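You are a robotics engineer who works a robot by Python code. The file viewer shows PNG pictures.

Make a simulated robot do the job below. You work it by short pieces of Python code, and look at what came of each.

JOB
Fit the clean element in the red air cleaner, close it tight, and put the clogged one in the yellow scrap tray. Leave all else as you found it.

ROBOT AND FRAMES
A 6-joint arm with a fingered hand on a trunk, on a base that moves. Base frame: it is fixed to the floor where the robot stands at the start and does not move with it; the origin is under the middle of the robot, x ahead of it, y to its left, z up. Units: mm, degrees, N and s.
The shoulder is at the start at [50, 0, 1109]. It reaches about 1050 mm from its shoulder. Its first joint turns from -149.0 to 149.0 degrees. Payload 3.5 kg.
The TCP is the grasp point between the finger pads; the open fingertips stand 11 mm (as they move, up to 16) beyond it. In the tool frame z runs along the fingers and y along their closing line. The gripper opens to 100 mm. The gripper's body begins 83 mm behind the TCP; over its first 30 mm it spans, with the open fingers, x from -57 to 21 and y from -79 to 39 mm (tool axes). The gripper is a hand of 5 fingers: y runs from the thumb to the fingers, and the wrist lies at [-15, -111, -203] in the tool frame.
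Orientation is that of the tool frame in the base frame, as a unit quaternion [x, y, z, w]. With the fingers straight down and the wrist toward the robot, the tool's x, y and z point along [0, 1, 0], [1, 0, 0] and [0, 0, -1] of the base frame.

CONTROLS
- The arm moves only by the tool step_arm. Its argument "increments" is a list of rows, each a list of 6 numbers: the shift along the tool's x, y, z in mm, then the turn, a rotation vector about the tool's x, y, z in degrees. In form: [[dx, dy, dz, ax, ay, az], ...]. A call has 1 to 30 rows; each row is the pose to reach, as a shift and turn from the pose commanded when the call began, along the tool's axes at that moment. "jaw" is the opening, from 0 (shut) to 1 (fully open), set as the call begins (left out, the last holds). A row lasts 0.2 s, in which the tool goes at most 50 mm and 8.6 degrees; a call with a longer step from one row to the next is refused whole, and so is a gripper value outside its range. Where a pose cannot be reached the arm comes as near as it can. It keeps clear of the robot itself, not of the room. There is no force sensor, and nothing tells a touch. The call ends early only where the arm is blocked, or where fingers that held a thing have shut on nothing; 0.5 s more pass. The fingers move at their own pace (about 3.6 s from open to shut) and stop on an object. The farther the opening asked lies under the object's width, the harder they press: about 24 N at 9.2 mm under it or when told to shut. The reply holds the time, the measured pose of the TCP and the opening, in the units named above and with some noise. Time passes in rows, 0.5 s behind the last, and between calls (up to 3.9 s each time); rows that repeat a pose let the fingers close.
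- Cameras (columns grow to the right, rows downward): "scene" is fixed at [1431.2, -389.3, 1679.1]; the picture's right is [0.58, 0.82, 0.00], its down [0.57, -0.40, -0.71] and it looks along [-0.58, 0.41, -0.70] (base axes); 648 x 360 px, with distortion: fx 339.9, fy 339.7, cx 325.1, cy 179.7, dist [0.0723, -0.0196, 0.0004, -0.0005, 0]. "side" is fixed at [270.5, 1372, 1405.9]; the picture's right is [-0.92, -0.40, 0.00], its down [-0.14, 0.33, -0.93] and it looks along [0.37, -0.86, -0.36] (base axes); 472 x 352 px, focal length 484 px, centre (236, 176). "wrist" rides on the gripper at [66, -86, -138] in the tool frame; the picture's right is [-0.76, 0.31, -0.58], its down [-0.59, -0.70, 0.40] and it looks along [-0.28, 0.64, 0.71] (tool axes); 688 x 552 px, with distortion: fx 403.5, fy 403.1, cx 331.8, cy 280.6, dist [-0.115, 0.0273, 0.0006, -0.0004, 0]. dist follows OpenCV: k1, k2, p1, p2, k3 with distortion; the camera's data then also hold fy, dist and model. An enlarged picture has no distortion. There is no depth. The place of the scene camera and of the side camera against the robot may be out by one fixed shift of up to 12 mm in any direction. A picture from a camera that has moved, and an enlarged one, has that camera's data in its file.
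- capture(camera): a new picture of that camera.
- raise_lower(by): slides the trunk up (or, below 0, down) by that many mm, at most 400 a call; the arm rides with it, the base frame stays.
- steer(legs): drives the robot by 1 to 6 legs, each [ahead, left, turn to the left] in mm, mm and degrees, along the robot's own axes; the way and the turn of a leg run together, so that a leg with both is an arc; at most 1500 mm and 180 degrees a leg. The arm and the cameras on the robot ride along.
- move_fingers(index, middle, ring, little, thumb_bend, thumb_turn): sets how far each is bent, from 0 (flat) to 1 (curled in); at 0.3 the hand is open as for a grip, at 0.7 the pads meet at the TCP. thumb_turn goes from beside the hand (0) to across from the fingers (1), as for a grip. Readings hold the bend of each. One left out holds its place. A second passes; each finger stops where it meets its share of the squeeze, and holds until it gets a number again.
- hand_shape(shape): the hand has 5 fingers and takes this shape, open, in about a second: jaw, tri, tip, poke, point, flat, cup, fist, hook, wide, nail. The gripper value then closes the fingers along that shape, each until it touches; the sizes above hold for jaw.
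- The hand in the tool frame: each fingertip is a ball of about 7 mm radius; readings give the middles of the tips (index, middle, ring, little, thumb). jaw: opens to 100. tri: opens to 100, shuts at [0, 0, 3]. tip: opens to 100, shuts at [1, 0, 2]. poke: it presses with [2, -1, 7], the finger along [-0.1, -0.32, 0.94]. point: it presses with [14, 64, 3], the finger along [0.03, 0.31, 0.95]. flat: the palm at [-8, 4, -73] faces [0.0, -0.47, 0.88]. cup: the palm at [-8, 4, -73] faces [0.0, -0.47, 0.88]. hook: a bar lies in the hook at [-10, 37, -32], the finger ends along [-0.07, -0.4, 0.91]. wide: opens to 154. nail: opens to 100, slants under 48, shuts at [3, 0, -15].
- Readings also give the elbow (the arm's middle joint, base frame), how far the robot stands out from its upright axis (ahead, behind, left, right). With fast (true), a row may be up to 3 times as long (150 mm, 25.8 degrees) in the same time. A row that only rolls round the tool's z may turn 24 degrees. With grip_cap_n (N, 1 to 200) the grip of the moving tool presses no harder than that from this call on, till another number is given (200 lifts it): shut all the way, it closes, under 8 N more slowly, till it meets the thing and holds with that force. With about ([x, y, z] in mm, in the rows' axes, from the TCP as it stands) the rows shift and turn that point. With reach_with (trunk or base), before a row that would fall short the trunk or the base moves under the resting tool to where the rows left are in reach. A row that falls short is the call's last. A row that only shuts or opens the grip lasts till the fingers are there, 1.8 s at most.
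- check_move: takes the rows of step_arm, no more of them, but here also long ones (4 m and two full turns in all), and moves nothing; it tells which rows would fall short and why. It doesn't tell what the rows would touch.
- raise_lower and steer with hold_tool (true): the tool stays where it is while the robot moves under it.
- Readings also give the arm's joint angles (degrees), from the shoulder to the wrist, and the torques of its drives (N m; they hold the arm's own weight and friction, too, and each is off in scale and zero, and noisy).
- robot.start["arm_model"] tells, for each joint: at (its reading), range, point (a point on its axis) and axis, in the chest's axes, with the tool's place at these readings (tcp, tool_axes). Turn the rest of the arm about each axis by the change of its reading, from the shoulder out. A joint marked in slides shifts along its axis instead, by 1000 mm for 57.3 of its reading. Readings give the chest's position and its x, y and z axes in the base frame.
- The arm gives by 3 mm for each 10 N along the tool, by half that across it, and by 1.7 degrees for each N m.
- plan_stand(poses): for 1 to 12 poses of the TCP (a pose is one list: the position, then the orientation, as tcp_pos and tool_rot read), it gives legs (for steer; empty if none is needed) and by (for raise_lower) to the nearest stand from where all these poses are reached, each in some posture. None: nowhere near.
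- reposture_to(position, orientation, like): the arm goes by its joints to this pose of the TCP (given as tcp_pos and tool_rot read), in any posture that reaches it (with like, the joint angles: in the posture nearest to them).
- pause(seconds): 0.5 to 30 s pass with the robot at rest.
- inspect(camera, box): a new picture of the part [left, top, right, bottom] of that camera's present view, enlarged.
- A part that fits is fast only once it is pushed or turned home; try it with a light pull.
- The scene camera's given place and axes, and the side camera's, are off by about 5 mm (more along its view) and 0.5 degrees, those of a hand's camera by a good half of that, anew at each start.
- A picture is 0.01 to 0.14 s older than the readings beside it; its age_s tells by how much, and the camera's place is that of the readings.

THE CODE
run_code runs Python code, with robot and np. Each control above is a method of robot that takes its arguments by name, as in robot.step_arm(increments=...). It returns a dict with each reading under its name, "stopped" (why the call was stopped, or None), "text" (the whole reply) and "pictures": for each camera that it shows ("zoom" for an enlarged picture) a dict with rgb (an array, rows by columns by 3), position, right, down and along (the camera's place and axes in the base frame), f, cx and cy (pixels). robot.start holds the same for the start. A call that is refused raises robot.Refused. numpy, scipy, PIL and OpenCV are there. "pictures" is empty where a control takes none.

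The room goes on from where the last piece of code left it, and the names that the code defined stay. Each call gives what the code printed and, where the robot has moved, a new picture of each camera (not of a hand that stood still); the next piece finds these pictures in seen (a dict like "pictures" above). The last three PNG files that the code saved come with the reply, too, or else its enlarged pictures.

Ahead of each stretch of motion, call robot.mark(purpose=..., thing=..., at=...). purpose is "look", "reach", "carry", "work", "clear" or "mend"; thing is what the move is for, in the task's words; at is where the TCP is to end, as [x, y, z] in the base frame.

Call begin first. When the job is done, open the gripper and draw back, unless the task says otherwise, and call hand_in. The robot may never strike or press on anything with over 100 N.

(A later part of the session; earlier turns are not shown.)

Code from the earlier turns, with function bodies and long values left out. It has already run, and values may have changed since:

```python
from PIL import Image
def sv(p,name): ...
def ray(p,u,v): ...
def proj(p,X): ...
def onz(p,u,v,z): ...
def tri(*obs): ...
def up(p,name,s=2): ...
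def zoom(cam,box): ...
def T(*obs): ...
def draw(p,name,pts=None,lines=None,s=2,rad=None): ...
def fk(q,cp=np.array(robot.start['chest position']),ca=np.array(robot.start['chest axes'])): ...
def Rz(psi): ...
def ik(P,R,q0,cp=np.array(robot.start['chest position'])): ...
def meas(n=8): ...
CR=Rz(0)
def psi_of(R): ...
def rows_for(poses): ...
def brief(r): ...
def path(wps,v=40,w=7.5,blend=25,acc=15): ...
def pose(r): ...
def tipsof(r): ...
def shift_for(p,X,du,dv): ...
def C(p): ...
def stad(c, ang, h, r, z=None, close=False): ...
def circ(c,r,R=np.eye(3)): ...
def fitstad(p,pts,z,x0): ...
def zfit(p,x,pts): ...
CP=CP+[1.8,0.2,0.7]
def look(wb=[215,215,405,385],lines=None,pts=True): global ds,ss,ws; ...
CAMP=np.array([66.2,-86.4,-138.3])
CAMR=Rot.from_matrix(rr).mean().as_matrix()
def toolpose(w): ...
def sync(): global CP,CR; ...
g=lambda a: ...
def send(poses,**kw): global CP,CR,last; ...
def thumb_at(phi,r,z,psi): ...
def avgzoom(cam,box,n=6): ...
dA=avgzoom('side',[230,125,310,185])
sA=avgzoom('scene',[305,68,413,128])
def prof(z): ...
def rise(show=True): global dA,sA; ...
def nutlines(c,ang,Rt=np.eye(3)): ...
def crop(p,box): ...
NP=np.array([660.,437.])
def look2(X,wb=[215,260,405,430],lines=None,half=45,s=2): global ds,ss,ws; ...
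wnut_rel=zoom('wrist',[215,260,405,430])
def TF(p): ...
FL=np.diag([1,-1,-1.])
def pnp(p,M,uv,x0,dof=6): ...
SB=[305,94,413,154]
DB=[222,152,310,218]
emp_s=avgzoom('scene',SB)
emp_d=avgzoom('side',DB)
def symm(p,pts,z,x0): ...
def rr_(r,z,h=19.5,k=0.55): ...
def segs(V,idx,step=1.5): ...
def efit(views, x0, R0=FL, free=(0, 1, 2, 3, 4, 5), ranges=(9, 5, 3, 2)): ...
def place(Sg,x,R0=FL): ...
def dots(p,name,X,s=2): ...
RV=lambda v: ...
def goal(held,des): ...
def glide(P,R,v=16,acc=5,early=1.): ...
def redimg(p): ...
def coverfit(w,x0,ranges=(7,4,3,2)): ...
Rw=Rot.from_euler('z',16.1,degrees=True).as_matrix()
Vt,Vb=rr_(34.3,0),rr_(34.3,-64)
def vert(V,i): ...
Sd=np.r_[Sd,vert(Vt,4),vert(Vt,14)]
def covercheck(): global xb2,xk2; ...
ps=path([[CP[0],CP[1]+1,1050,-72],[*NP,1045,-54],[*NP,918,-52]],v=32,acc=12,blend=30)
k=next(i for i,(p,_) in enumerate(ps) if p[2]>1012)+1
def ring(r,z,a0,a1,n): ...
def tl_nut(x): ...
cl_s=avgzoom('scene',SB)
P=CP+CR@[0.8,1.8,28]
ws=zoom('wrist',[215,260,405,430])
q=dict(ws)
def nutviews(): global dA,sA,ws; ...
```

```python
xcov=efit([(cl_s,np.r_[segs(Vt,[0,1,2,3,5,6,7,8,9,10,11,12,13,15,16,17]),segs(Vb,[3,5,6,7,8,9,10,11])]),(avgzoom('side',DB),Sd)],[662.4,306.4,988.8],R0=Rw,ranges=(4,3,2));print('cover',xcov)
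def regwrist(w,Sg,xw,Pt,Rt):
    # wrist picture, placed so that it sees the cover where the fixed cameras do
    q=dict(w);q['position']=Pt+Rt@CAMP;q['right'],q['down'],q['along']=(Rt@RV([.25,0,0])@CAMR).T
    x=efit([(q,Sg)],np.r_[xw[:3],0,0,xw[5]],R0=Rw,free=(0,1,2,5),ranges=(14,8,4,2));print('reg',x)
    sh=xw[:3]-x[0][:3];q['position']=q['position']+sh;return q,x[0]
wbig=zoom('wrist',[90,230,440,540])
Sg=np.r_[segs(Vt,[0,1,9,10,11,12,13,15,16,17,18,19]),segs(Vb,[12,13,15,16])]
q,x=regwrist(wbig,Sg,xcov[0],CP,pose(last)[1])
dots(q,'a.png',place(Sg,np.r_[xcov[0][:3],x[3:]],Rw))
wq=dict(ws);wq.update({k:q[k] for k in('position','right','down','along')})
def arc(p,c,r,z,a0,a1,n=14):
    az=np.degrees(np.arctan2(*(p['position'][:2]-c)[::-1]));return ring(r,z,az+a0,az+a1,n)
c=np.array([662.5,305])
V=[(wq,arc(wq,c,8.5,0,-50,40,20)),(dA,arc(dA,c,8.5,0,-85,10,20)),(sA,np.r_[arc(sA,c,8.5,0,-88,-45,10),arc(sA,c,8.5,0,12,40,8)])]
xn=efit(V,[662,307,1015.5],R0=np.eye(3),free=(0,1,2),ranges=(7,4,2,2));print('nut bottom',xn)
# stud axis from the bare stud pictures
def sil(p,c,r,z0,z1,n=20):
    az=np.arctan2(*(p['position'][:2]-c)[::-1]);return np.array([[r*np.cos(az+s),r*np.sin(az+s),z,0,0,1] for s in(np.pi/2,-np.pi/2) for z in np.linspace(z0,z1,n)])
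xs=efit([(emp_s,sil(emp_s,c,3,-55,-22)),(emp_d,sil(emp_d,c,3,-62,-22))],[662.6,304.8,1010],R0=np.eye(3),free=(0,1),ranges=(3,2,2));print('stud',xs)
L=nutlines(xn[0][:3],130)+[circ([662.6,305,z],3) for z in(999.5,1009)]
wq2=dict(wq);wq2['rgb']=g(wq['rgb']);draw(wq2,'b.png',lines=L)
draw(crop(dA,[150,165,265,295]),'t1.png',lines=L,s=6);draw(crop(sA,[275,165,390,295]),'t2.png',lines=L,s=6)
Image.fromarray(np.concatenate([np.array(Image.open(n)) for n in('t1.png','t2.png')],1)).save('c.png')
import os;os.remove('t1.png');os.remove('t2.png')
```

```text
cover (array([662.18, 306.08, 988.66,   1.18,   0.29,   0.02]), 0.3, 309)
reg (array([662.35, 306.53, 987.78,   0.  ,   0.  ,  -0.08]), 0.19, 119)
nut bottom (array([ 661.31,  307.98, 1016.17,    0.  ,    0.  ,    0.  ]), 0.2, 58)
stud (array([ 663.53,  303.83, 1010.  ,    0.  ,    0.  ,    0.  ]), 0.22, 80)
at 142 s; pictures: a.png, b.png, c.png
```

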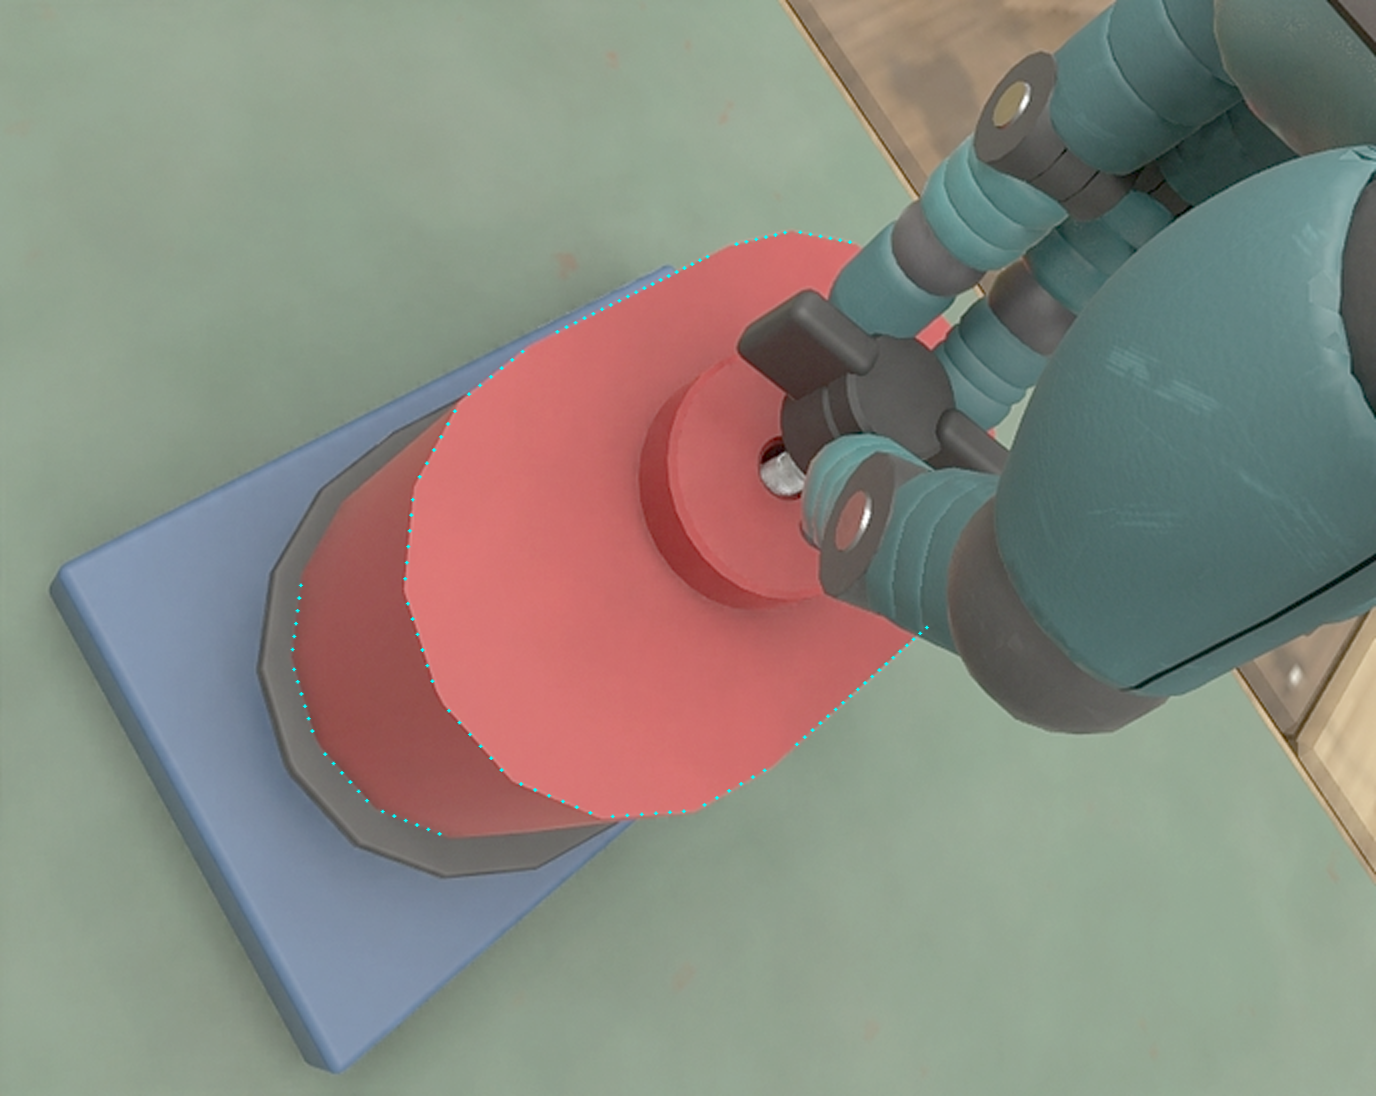

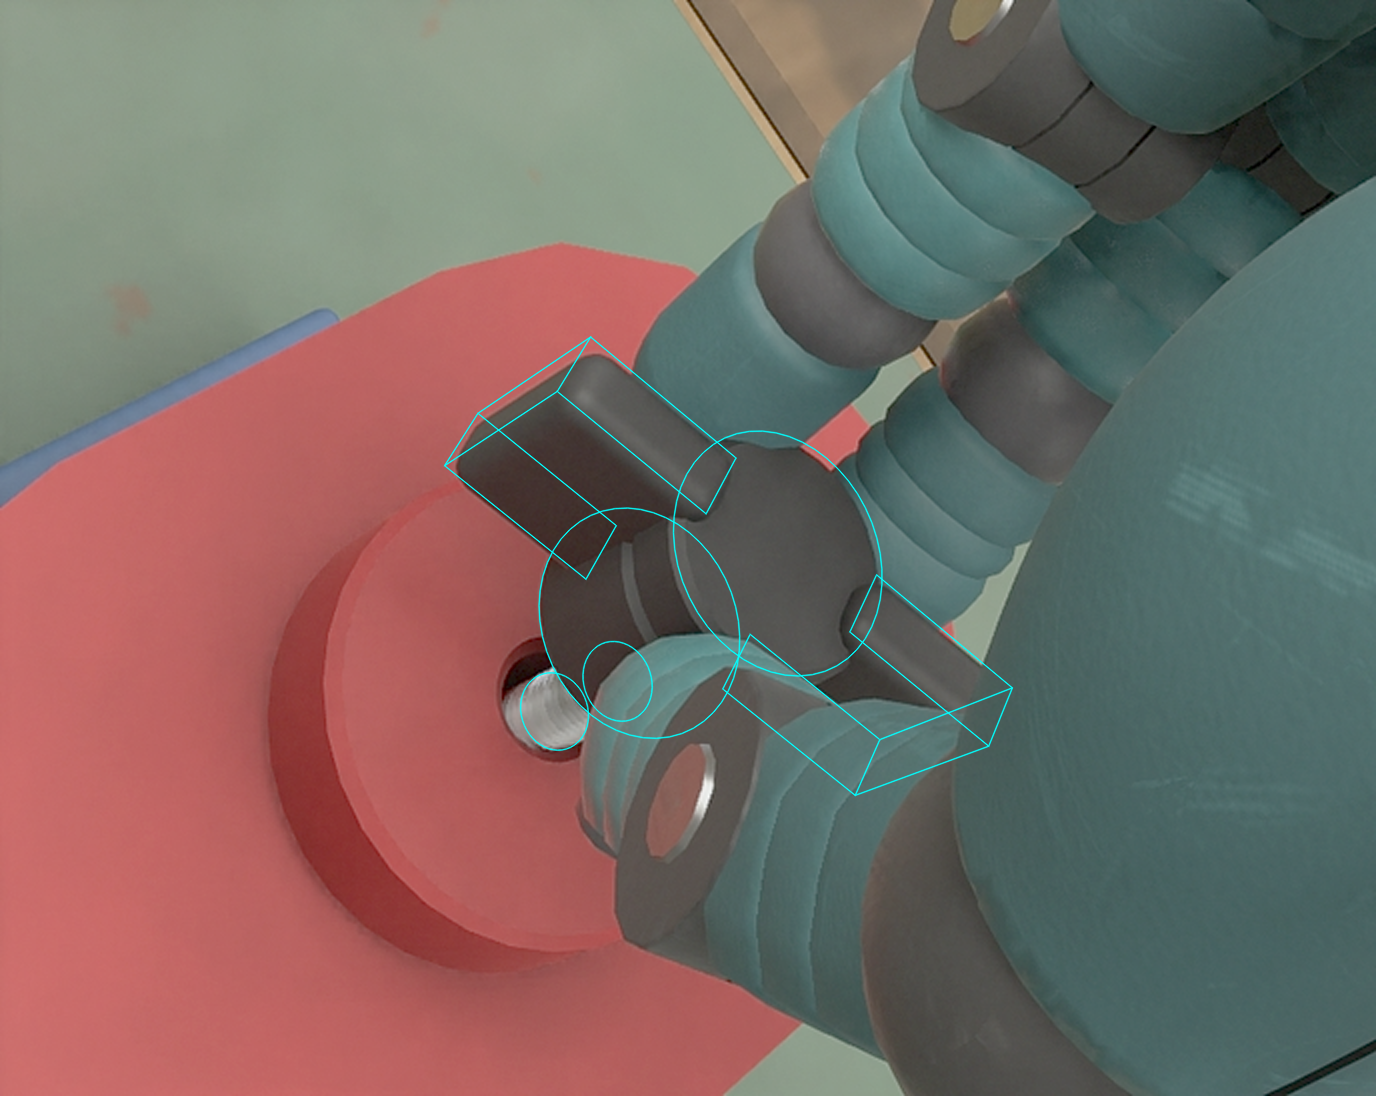

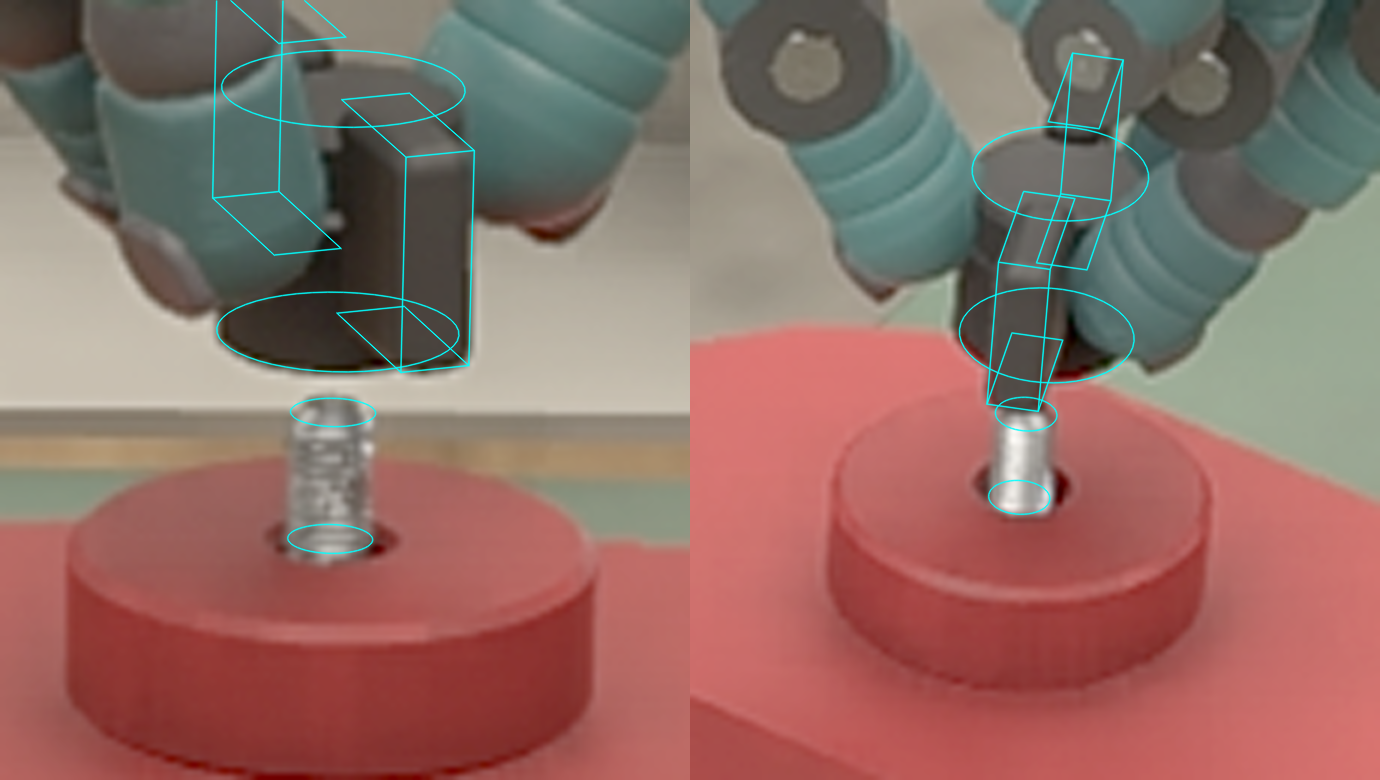

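```python
P=CP+[1.2,-2.8,0]
send([(P-[0,0,z],CR) for z in (1.5,3.2,4.5)])
def nutfit(x0,ang=130):
    global xn,wq
    nutviews();wbig=zoom('wrist',[90,230,440,540])
    q,x=regwrist(wbig,Sg,xcov[0],pose(last)[0],pose(last)[1])
    wq=dict(ws);wq.update({k:q[k] for k in('position','right','down','along')})
    V=[(wq,arc(wq,c,8.5,0,-50,40,20)),(dA,arc(dA,c,8.5,0,-85,10,20)),(sA,np.r_[arc(sA,c,8.5,0,-88,-45,10),arc(sA,c,8.5,0,12,40,8)])]
    xn=efit(V,x0,R0=np.eye(3),free=(0,1,2),ranges=(6,4,2,2));print('nut bottom',xn)
    L=nutlines(xn[0][:3],ang)+[circ([662.6,305.1,z],3) for z in(999.5,xn[0][2])]
    wq2=dict(wq);wq2['rgb']=g(wq['rgb']);draw(wq2,'a.png',lines=L)
    draw(crop(dA,[150,165,265,295]),'t1.png',lines=L,s=6);draw(crop(sA,[275,165,390,295]),'t2.png',lines=L,s=6)
    Image.fromarray(np.concatenate([np.array(Image.open(n)) for n in('t1.png','t2.png')],1)).save('c.png');os.remove('t1.png');os.remove('t2.png')
nutfit([662.5,305.5,1011.7])
```

```text
t 142.8 tcp [663.8, 301.6, 1027.2] psi 44.7 z [-0.002, 0.001, -1.0] | cmd [ 663.6  301.6 1026.5] 45.0 open 10.0 stopped None
[[8.0, 12.3, 2.5], [-9.8, 10.8, 4.1], [-23.3, -19.5, -55.4], [-31.8, -17.3, -62.8], [0.3, -13.5, 3.2]] [-0.22, 13.91, -0.94, 5.09, 0.38, 0.79, -0.11]
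reg (array([661.66, 306.68, 988.42,   0.  ,   0.  ,  -0.22]), 0.3, 119)
nut bottom (array([ 663.48,  303.98, 1011.47,    0.  ,    0.  ,    0.  ]), 0.27, 54)
at 143 s; pictures: scene, wrist, side, b.png, a.png, c.png
```

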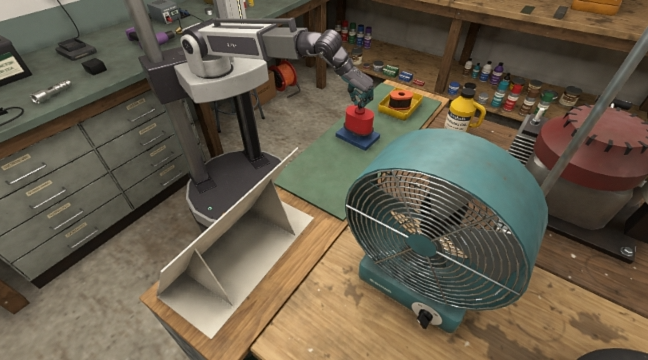

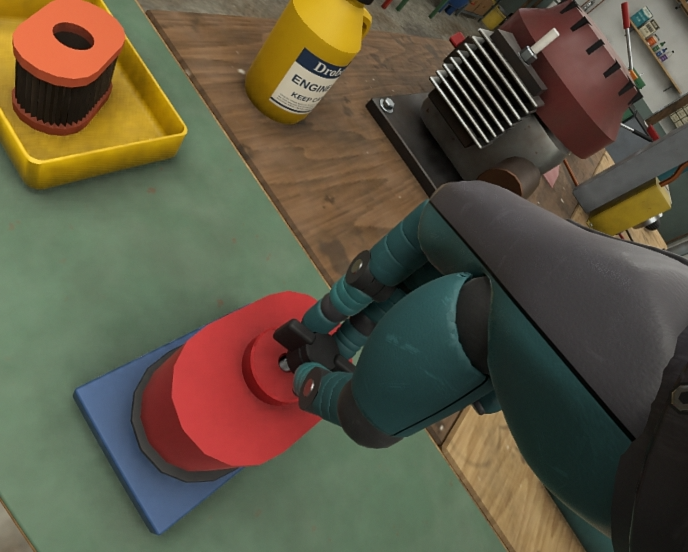

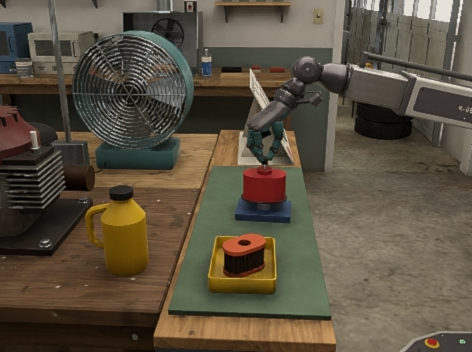

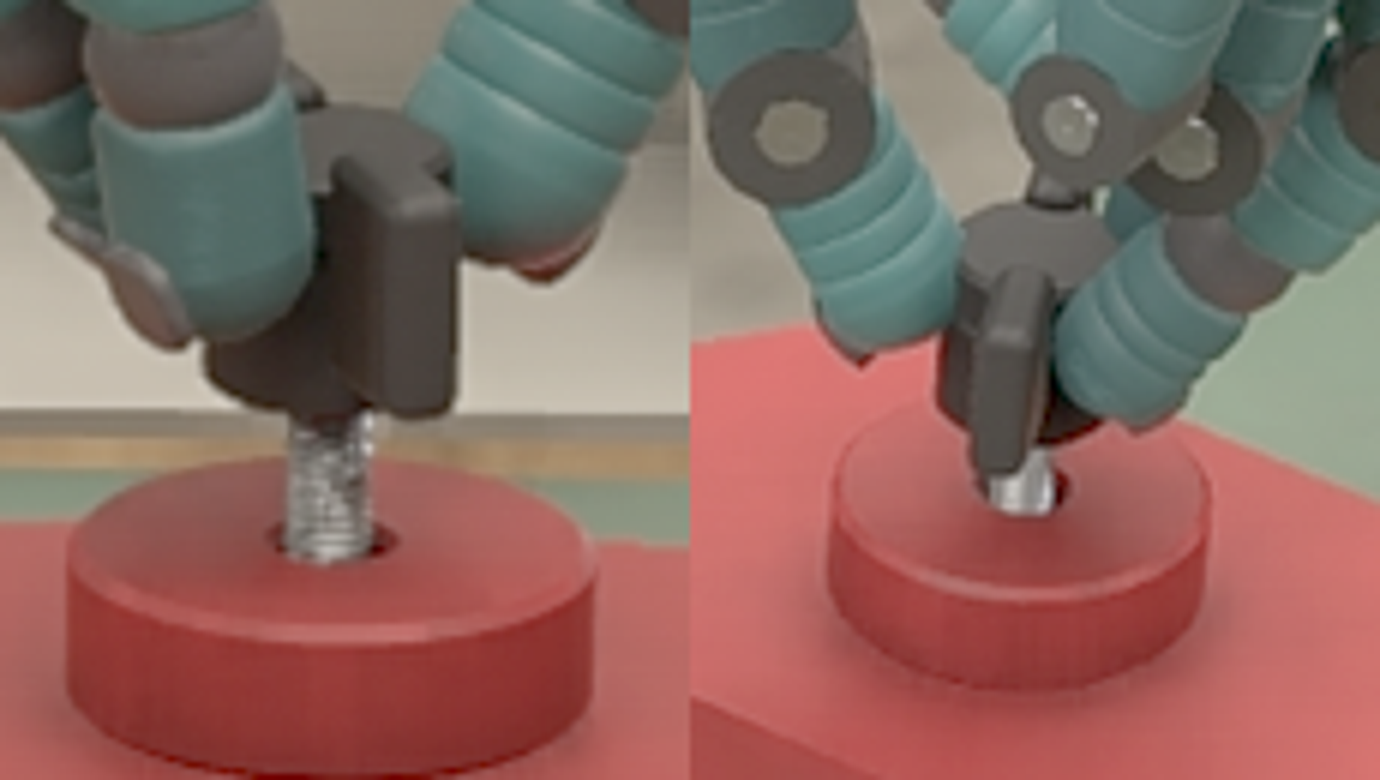

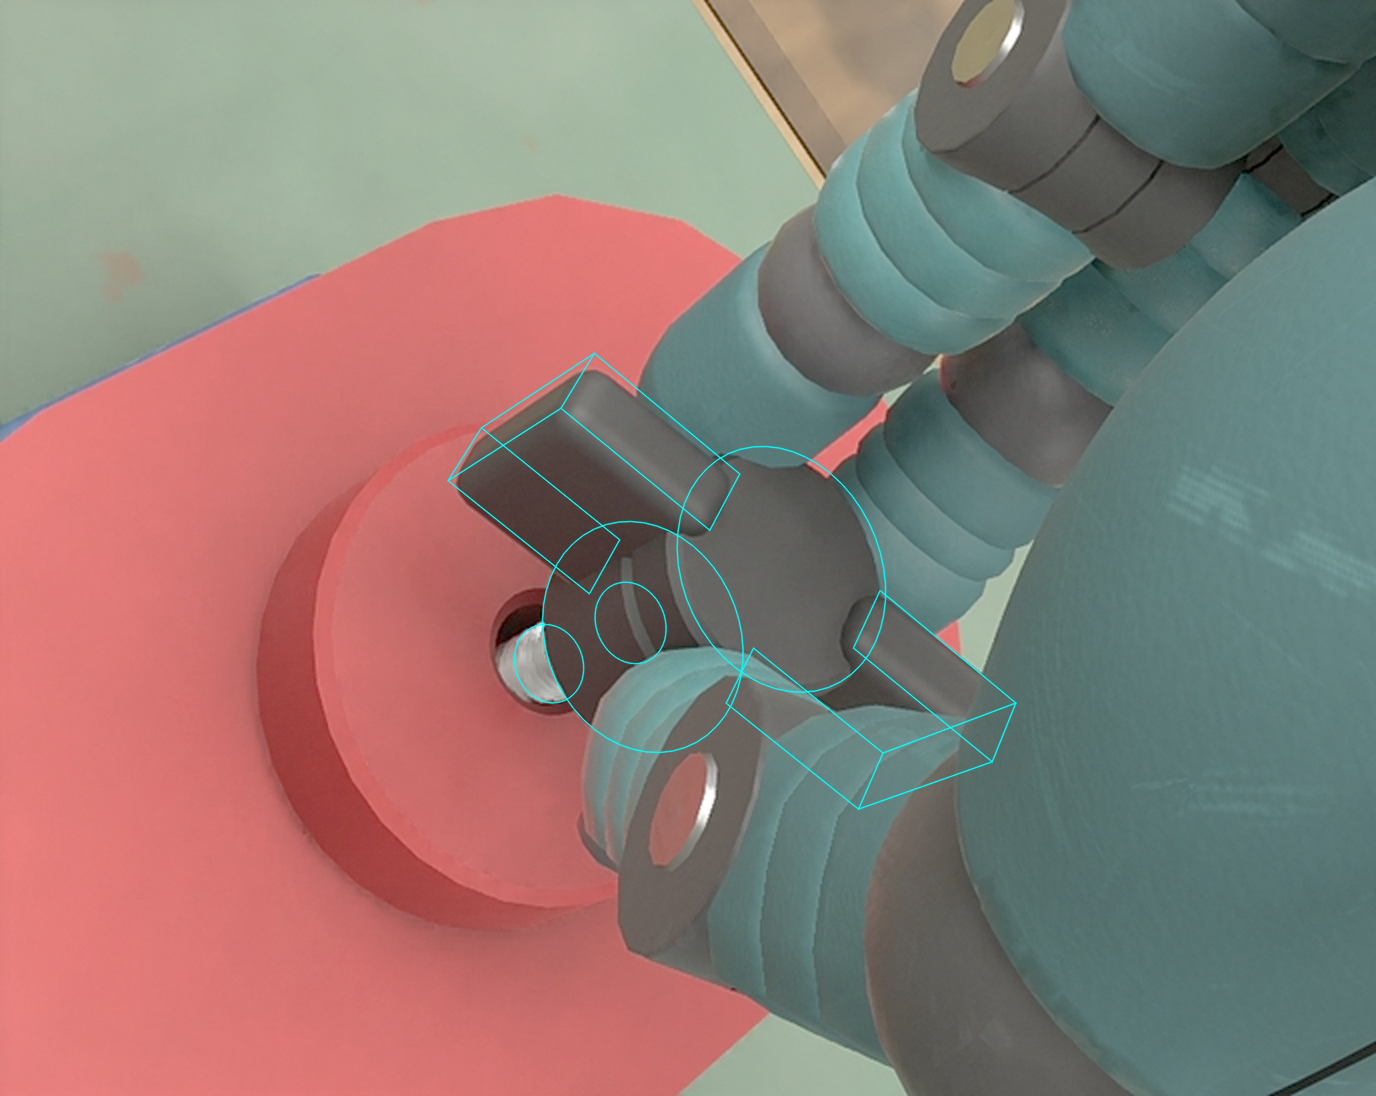

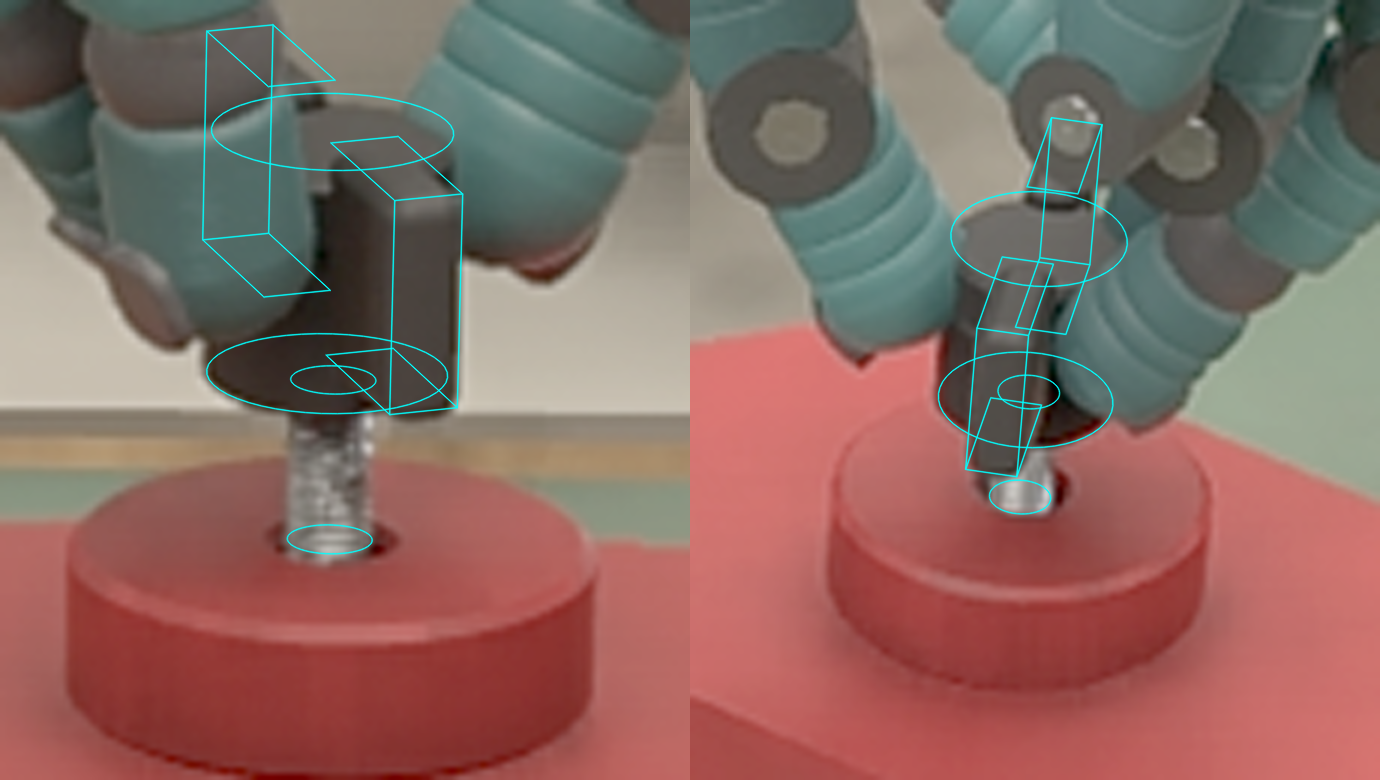

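```python
P=CP+[-.7,.8,0]
send([(P-[0,0,z],CR) for z in (.6,1.8,3.4,5,6.5,7.6)])
nutfit([662.6,305.1,1004.8])
```

```text
t 144.2 tcp [663.0, 302.4, 1020.4] psi 44.7 z [0.001, 0.002, -1.0] | cmd [ 662.9  302.4 1018.9] 45.0 open 10.1 stopped None
[[7.8, 12.4, 3.2], [-8.7, 9.9, 3.3], [-23.3, -19.5, -55.4], [-31.8, -17.3, -62.8], [-0.6, -14.0, 3.0]] [-1.29, 14.44, -1.4, 3.74, 0.48, 0.5, -0.01]
reg (array([661.76, 305.89, 988.13,   0.  ,   0.  ,  -0.27]), 0.31, 116)
nut bottom (array([ 662.74,  305.23, 1005.08,    0.  ,    0.  ,    0.  ]), 0.29, 54)
at 144 s; pictures: scene, wrist, side, b.png, a.png, c.png
```

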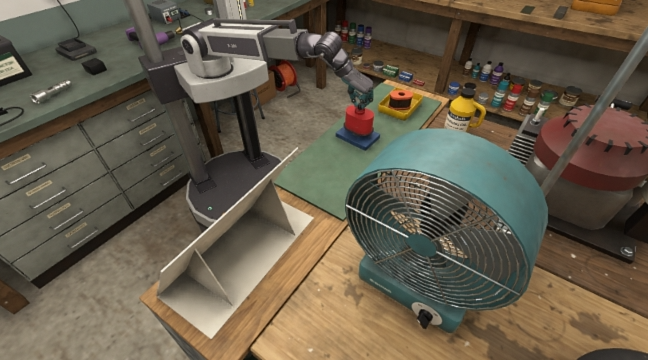

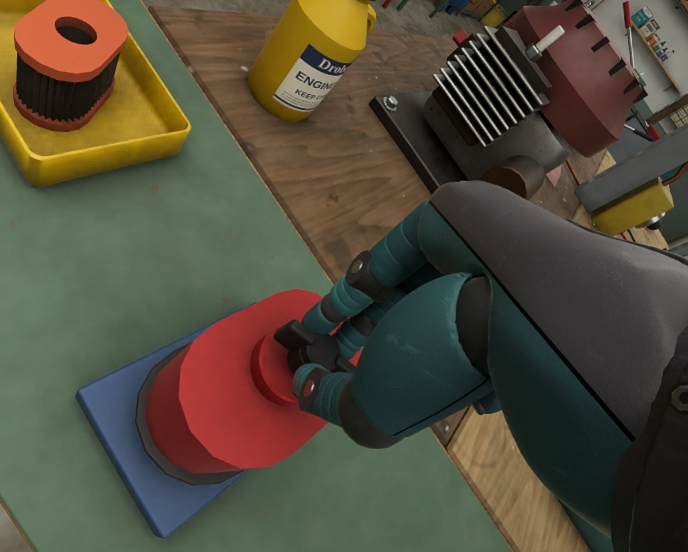

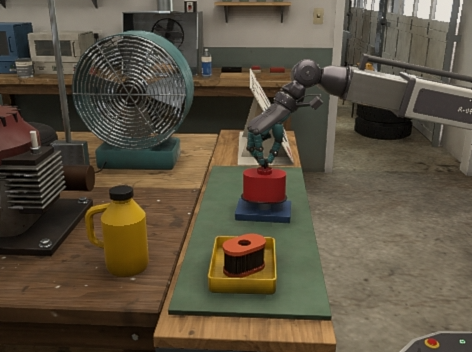

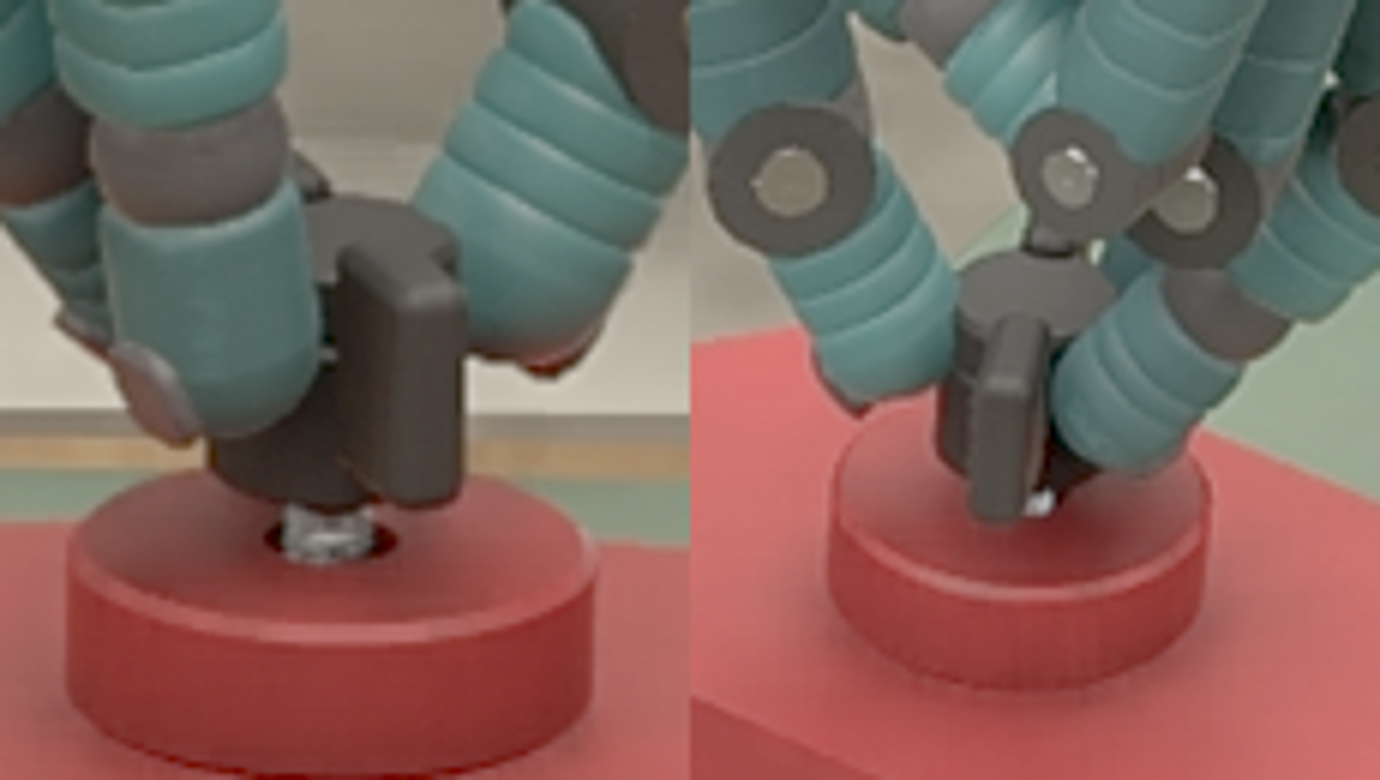

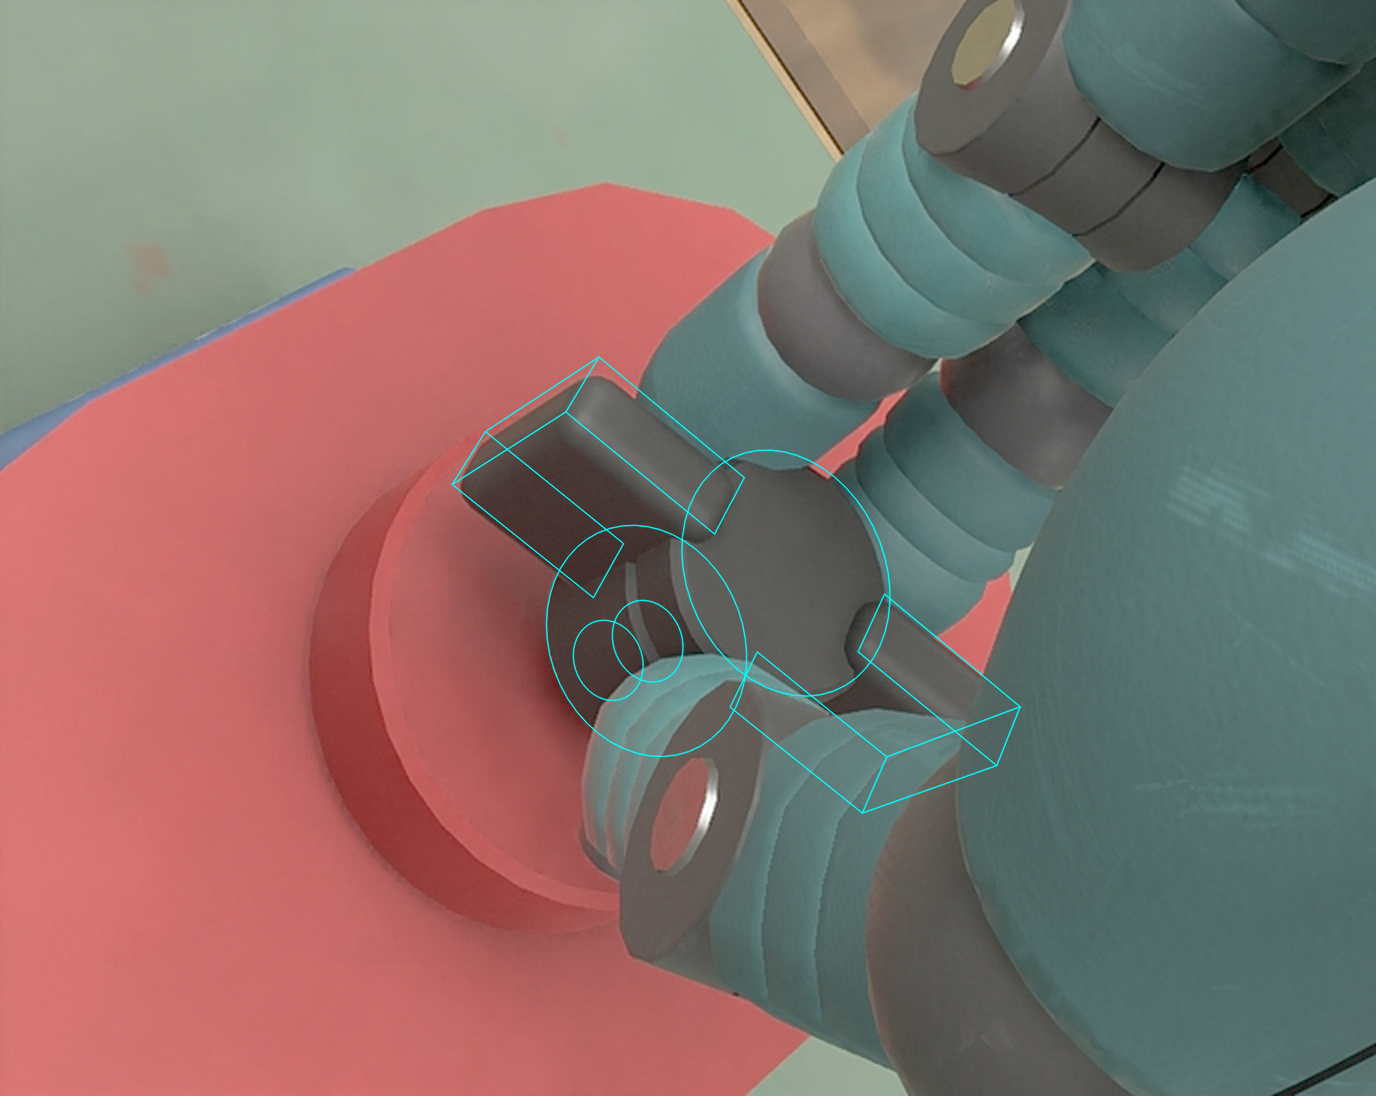

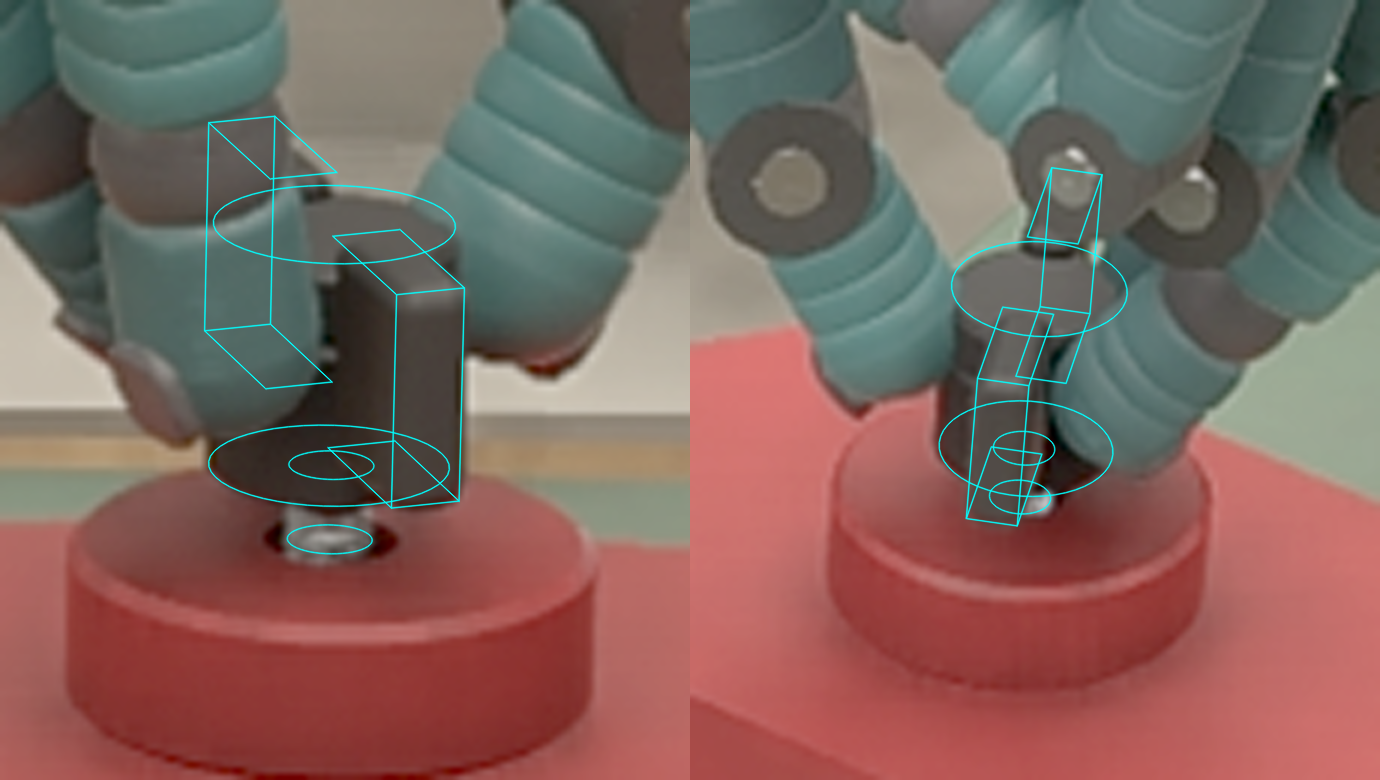

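```python
off=np.array([1.1,.7,0]);AX=CP+CR@off;print(AX)
def turn(psi1,z1,ax1=None,w=8.3,off=off):
    p0=psi_of(CR);a0=CP+CR@off;a1=np.r_[a0[:2] if ax1 is None else ax1,z1];out=[]
    for _,R in path([[*CP,psi1]],w=w,acc=22):
        f=(psi_of(R)-p0)/(psi1-p0);out.append((a0+(a1-a0)*f-R@off,R))
    return out
ps=turn(-76,1018.0,[662.3,304.3])
robot.mark(purpose='work',thing='wing nut of the red air cleaner',at=ps[-1][0].tolist())
send(ps);nutviews()
```

```text
[ 662.62  303.67 1018.9 ]
t 148.0 tcp [660.3, 303.7, 1020.3] psi -76.1 z [0.004, 0.0, -1.0] | cmd [ 661.06  304.71 1018.  ] -76.0 open 9.6 stopped None
[[8.4, 12.6, 3.6], [-9.1, 12.1, 4.5], [-23.3, -19.5, -55.4], [-31.8, -17.3, -62.8], [-0.5, -14.1, 3.1]] [-0.32, 16.08, -0.76, 3.63, -0.16, 0.0, -0.08]
at 148 s; pictures: scene, wrist, side, b.png, a.png
```

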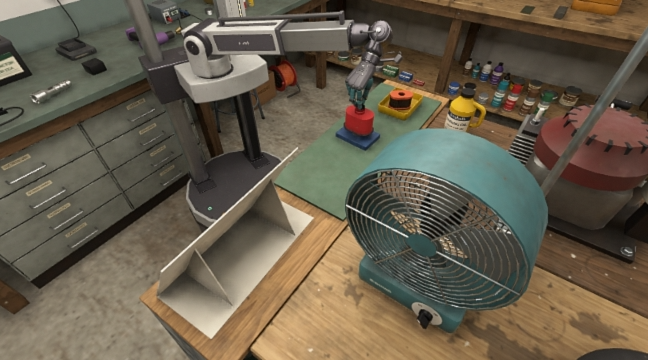

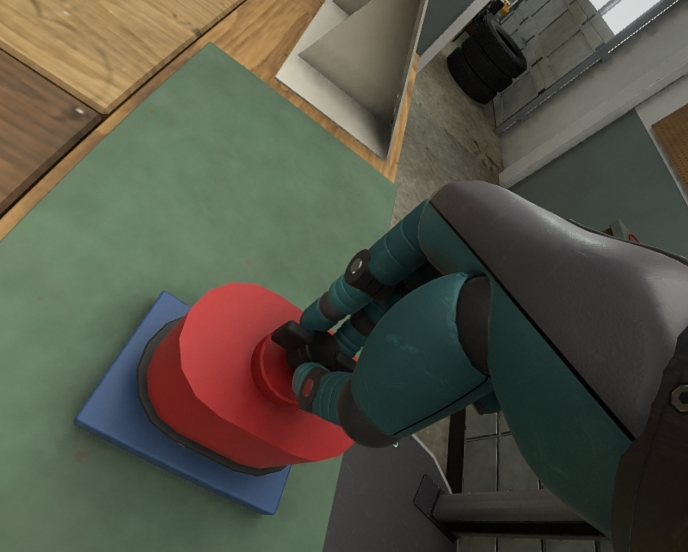

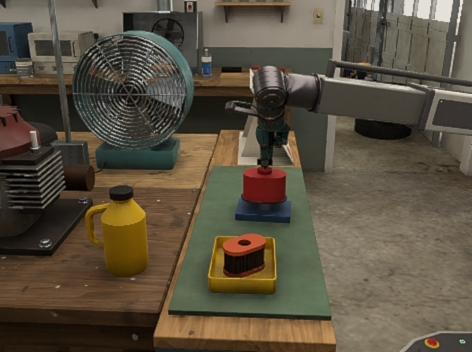

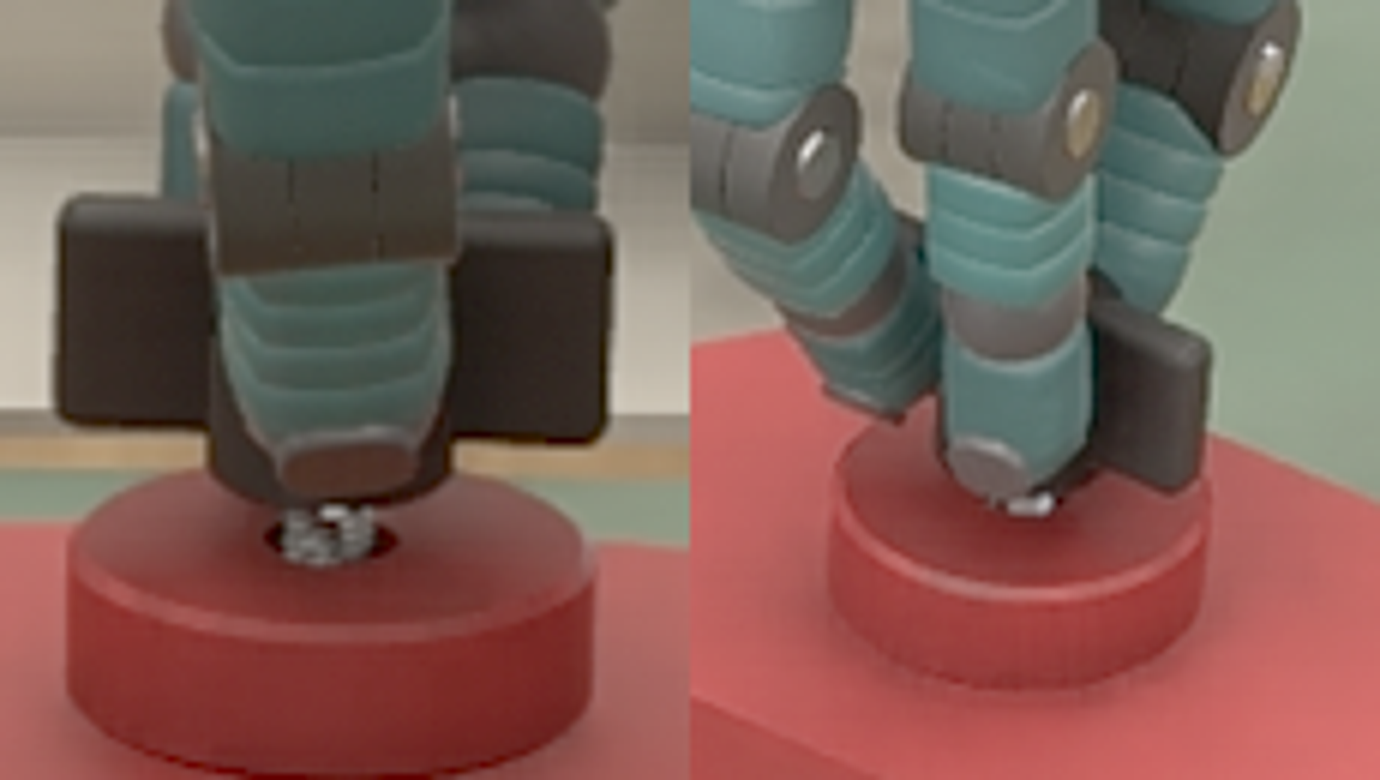

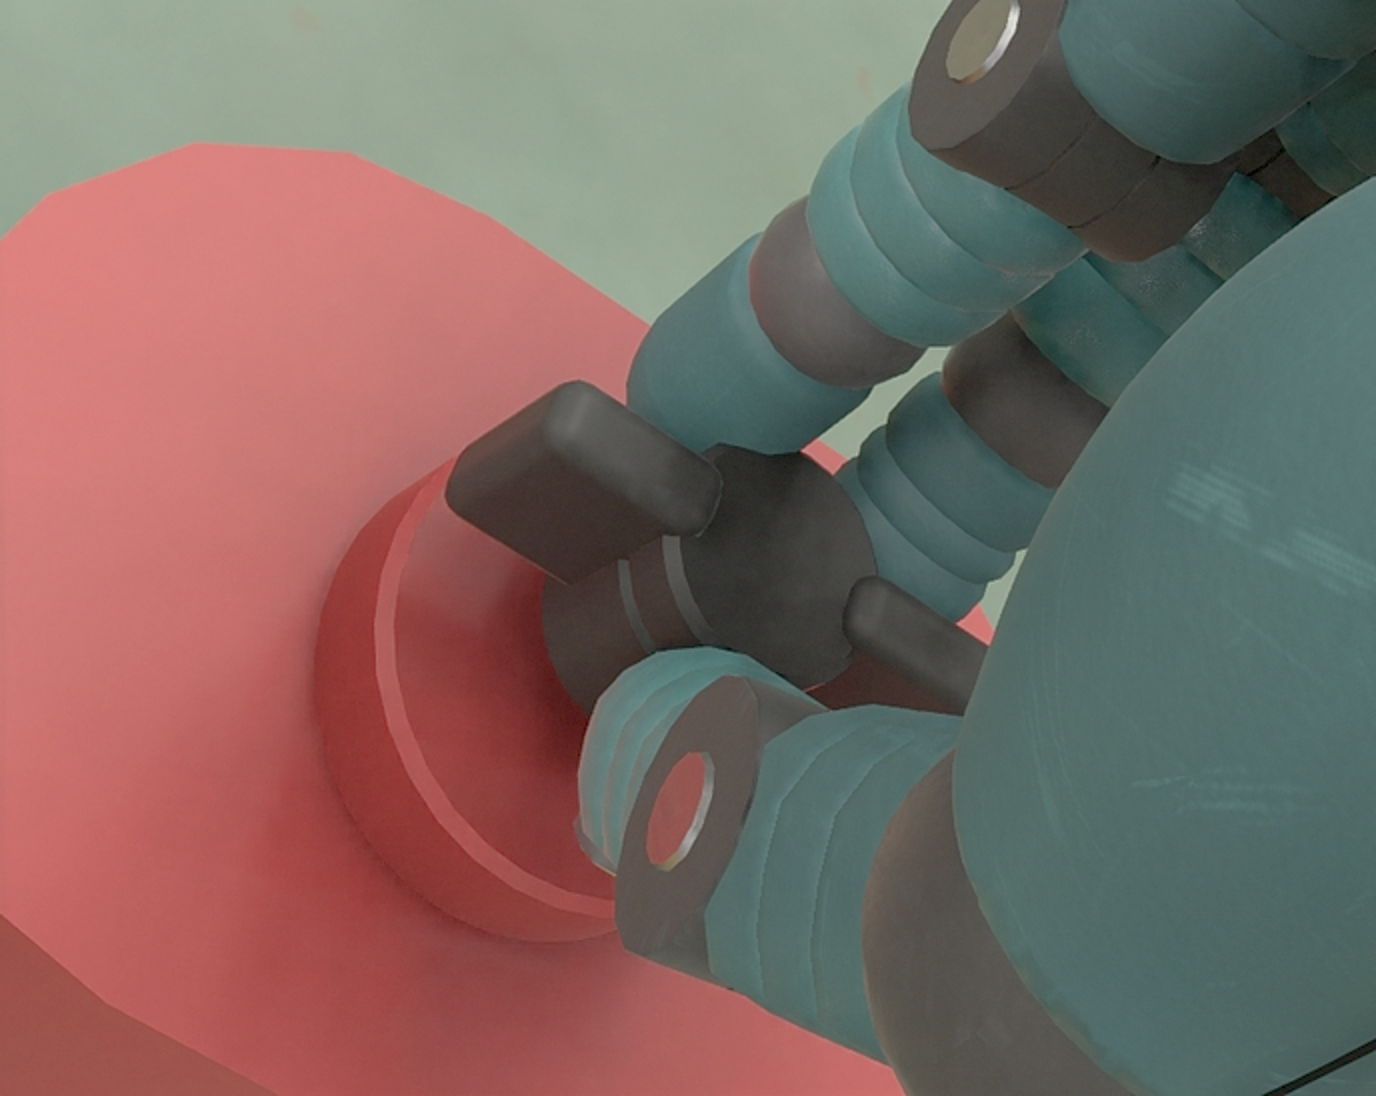

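```python
send(turn(-82,1018.0)[-1:])
A=np.array([662.3,304.3,1019.3])
R1=Rz(86);P1=A-R1@off
ps=[(CP,CR),(np.r_[662.3,304.2,1019.3],Rz(-76))]+[(np.r_[662.3,304.2,1019.3],Rz(a)) for a in np.linspace(-76,80,10)[1:]]+[(P1,R1)]
robot.mark(purpose='reach',thing='wing nut of the red air cleaner',at=P1.tolist())
send(ps,jaw=0.48);nutviews()
```

```text
t 148.7 tcp [660.8, 304.6, 1019.7] psi -82.0 z [0.004, 0.0, -1.0] | cmd [ 661.11  304.84 1018.  ] -82.0 open 11.7 stopped None
t 152.9 tcp [664.6, 304.0, 1019.3] psi 86.2 z [0.006, -0.002, -1.0] | cmd [ 663.35  303.52 1019.3 ] 86.0 open 49.4 stopped None
[[9.1, 31.4, 4.5], [-8.3, 31.1, 4.6], [-23.9, -15.6, -41.1], [-34.0, -15.0, -49.4], [0.2, -31.8, 3.4]] [0.11, 16.28, -1.11, 4.11, 0.79, 0.17, -0.05]
at 153 s; pictures: scene, wrist, side, b.png, a.png
```

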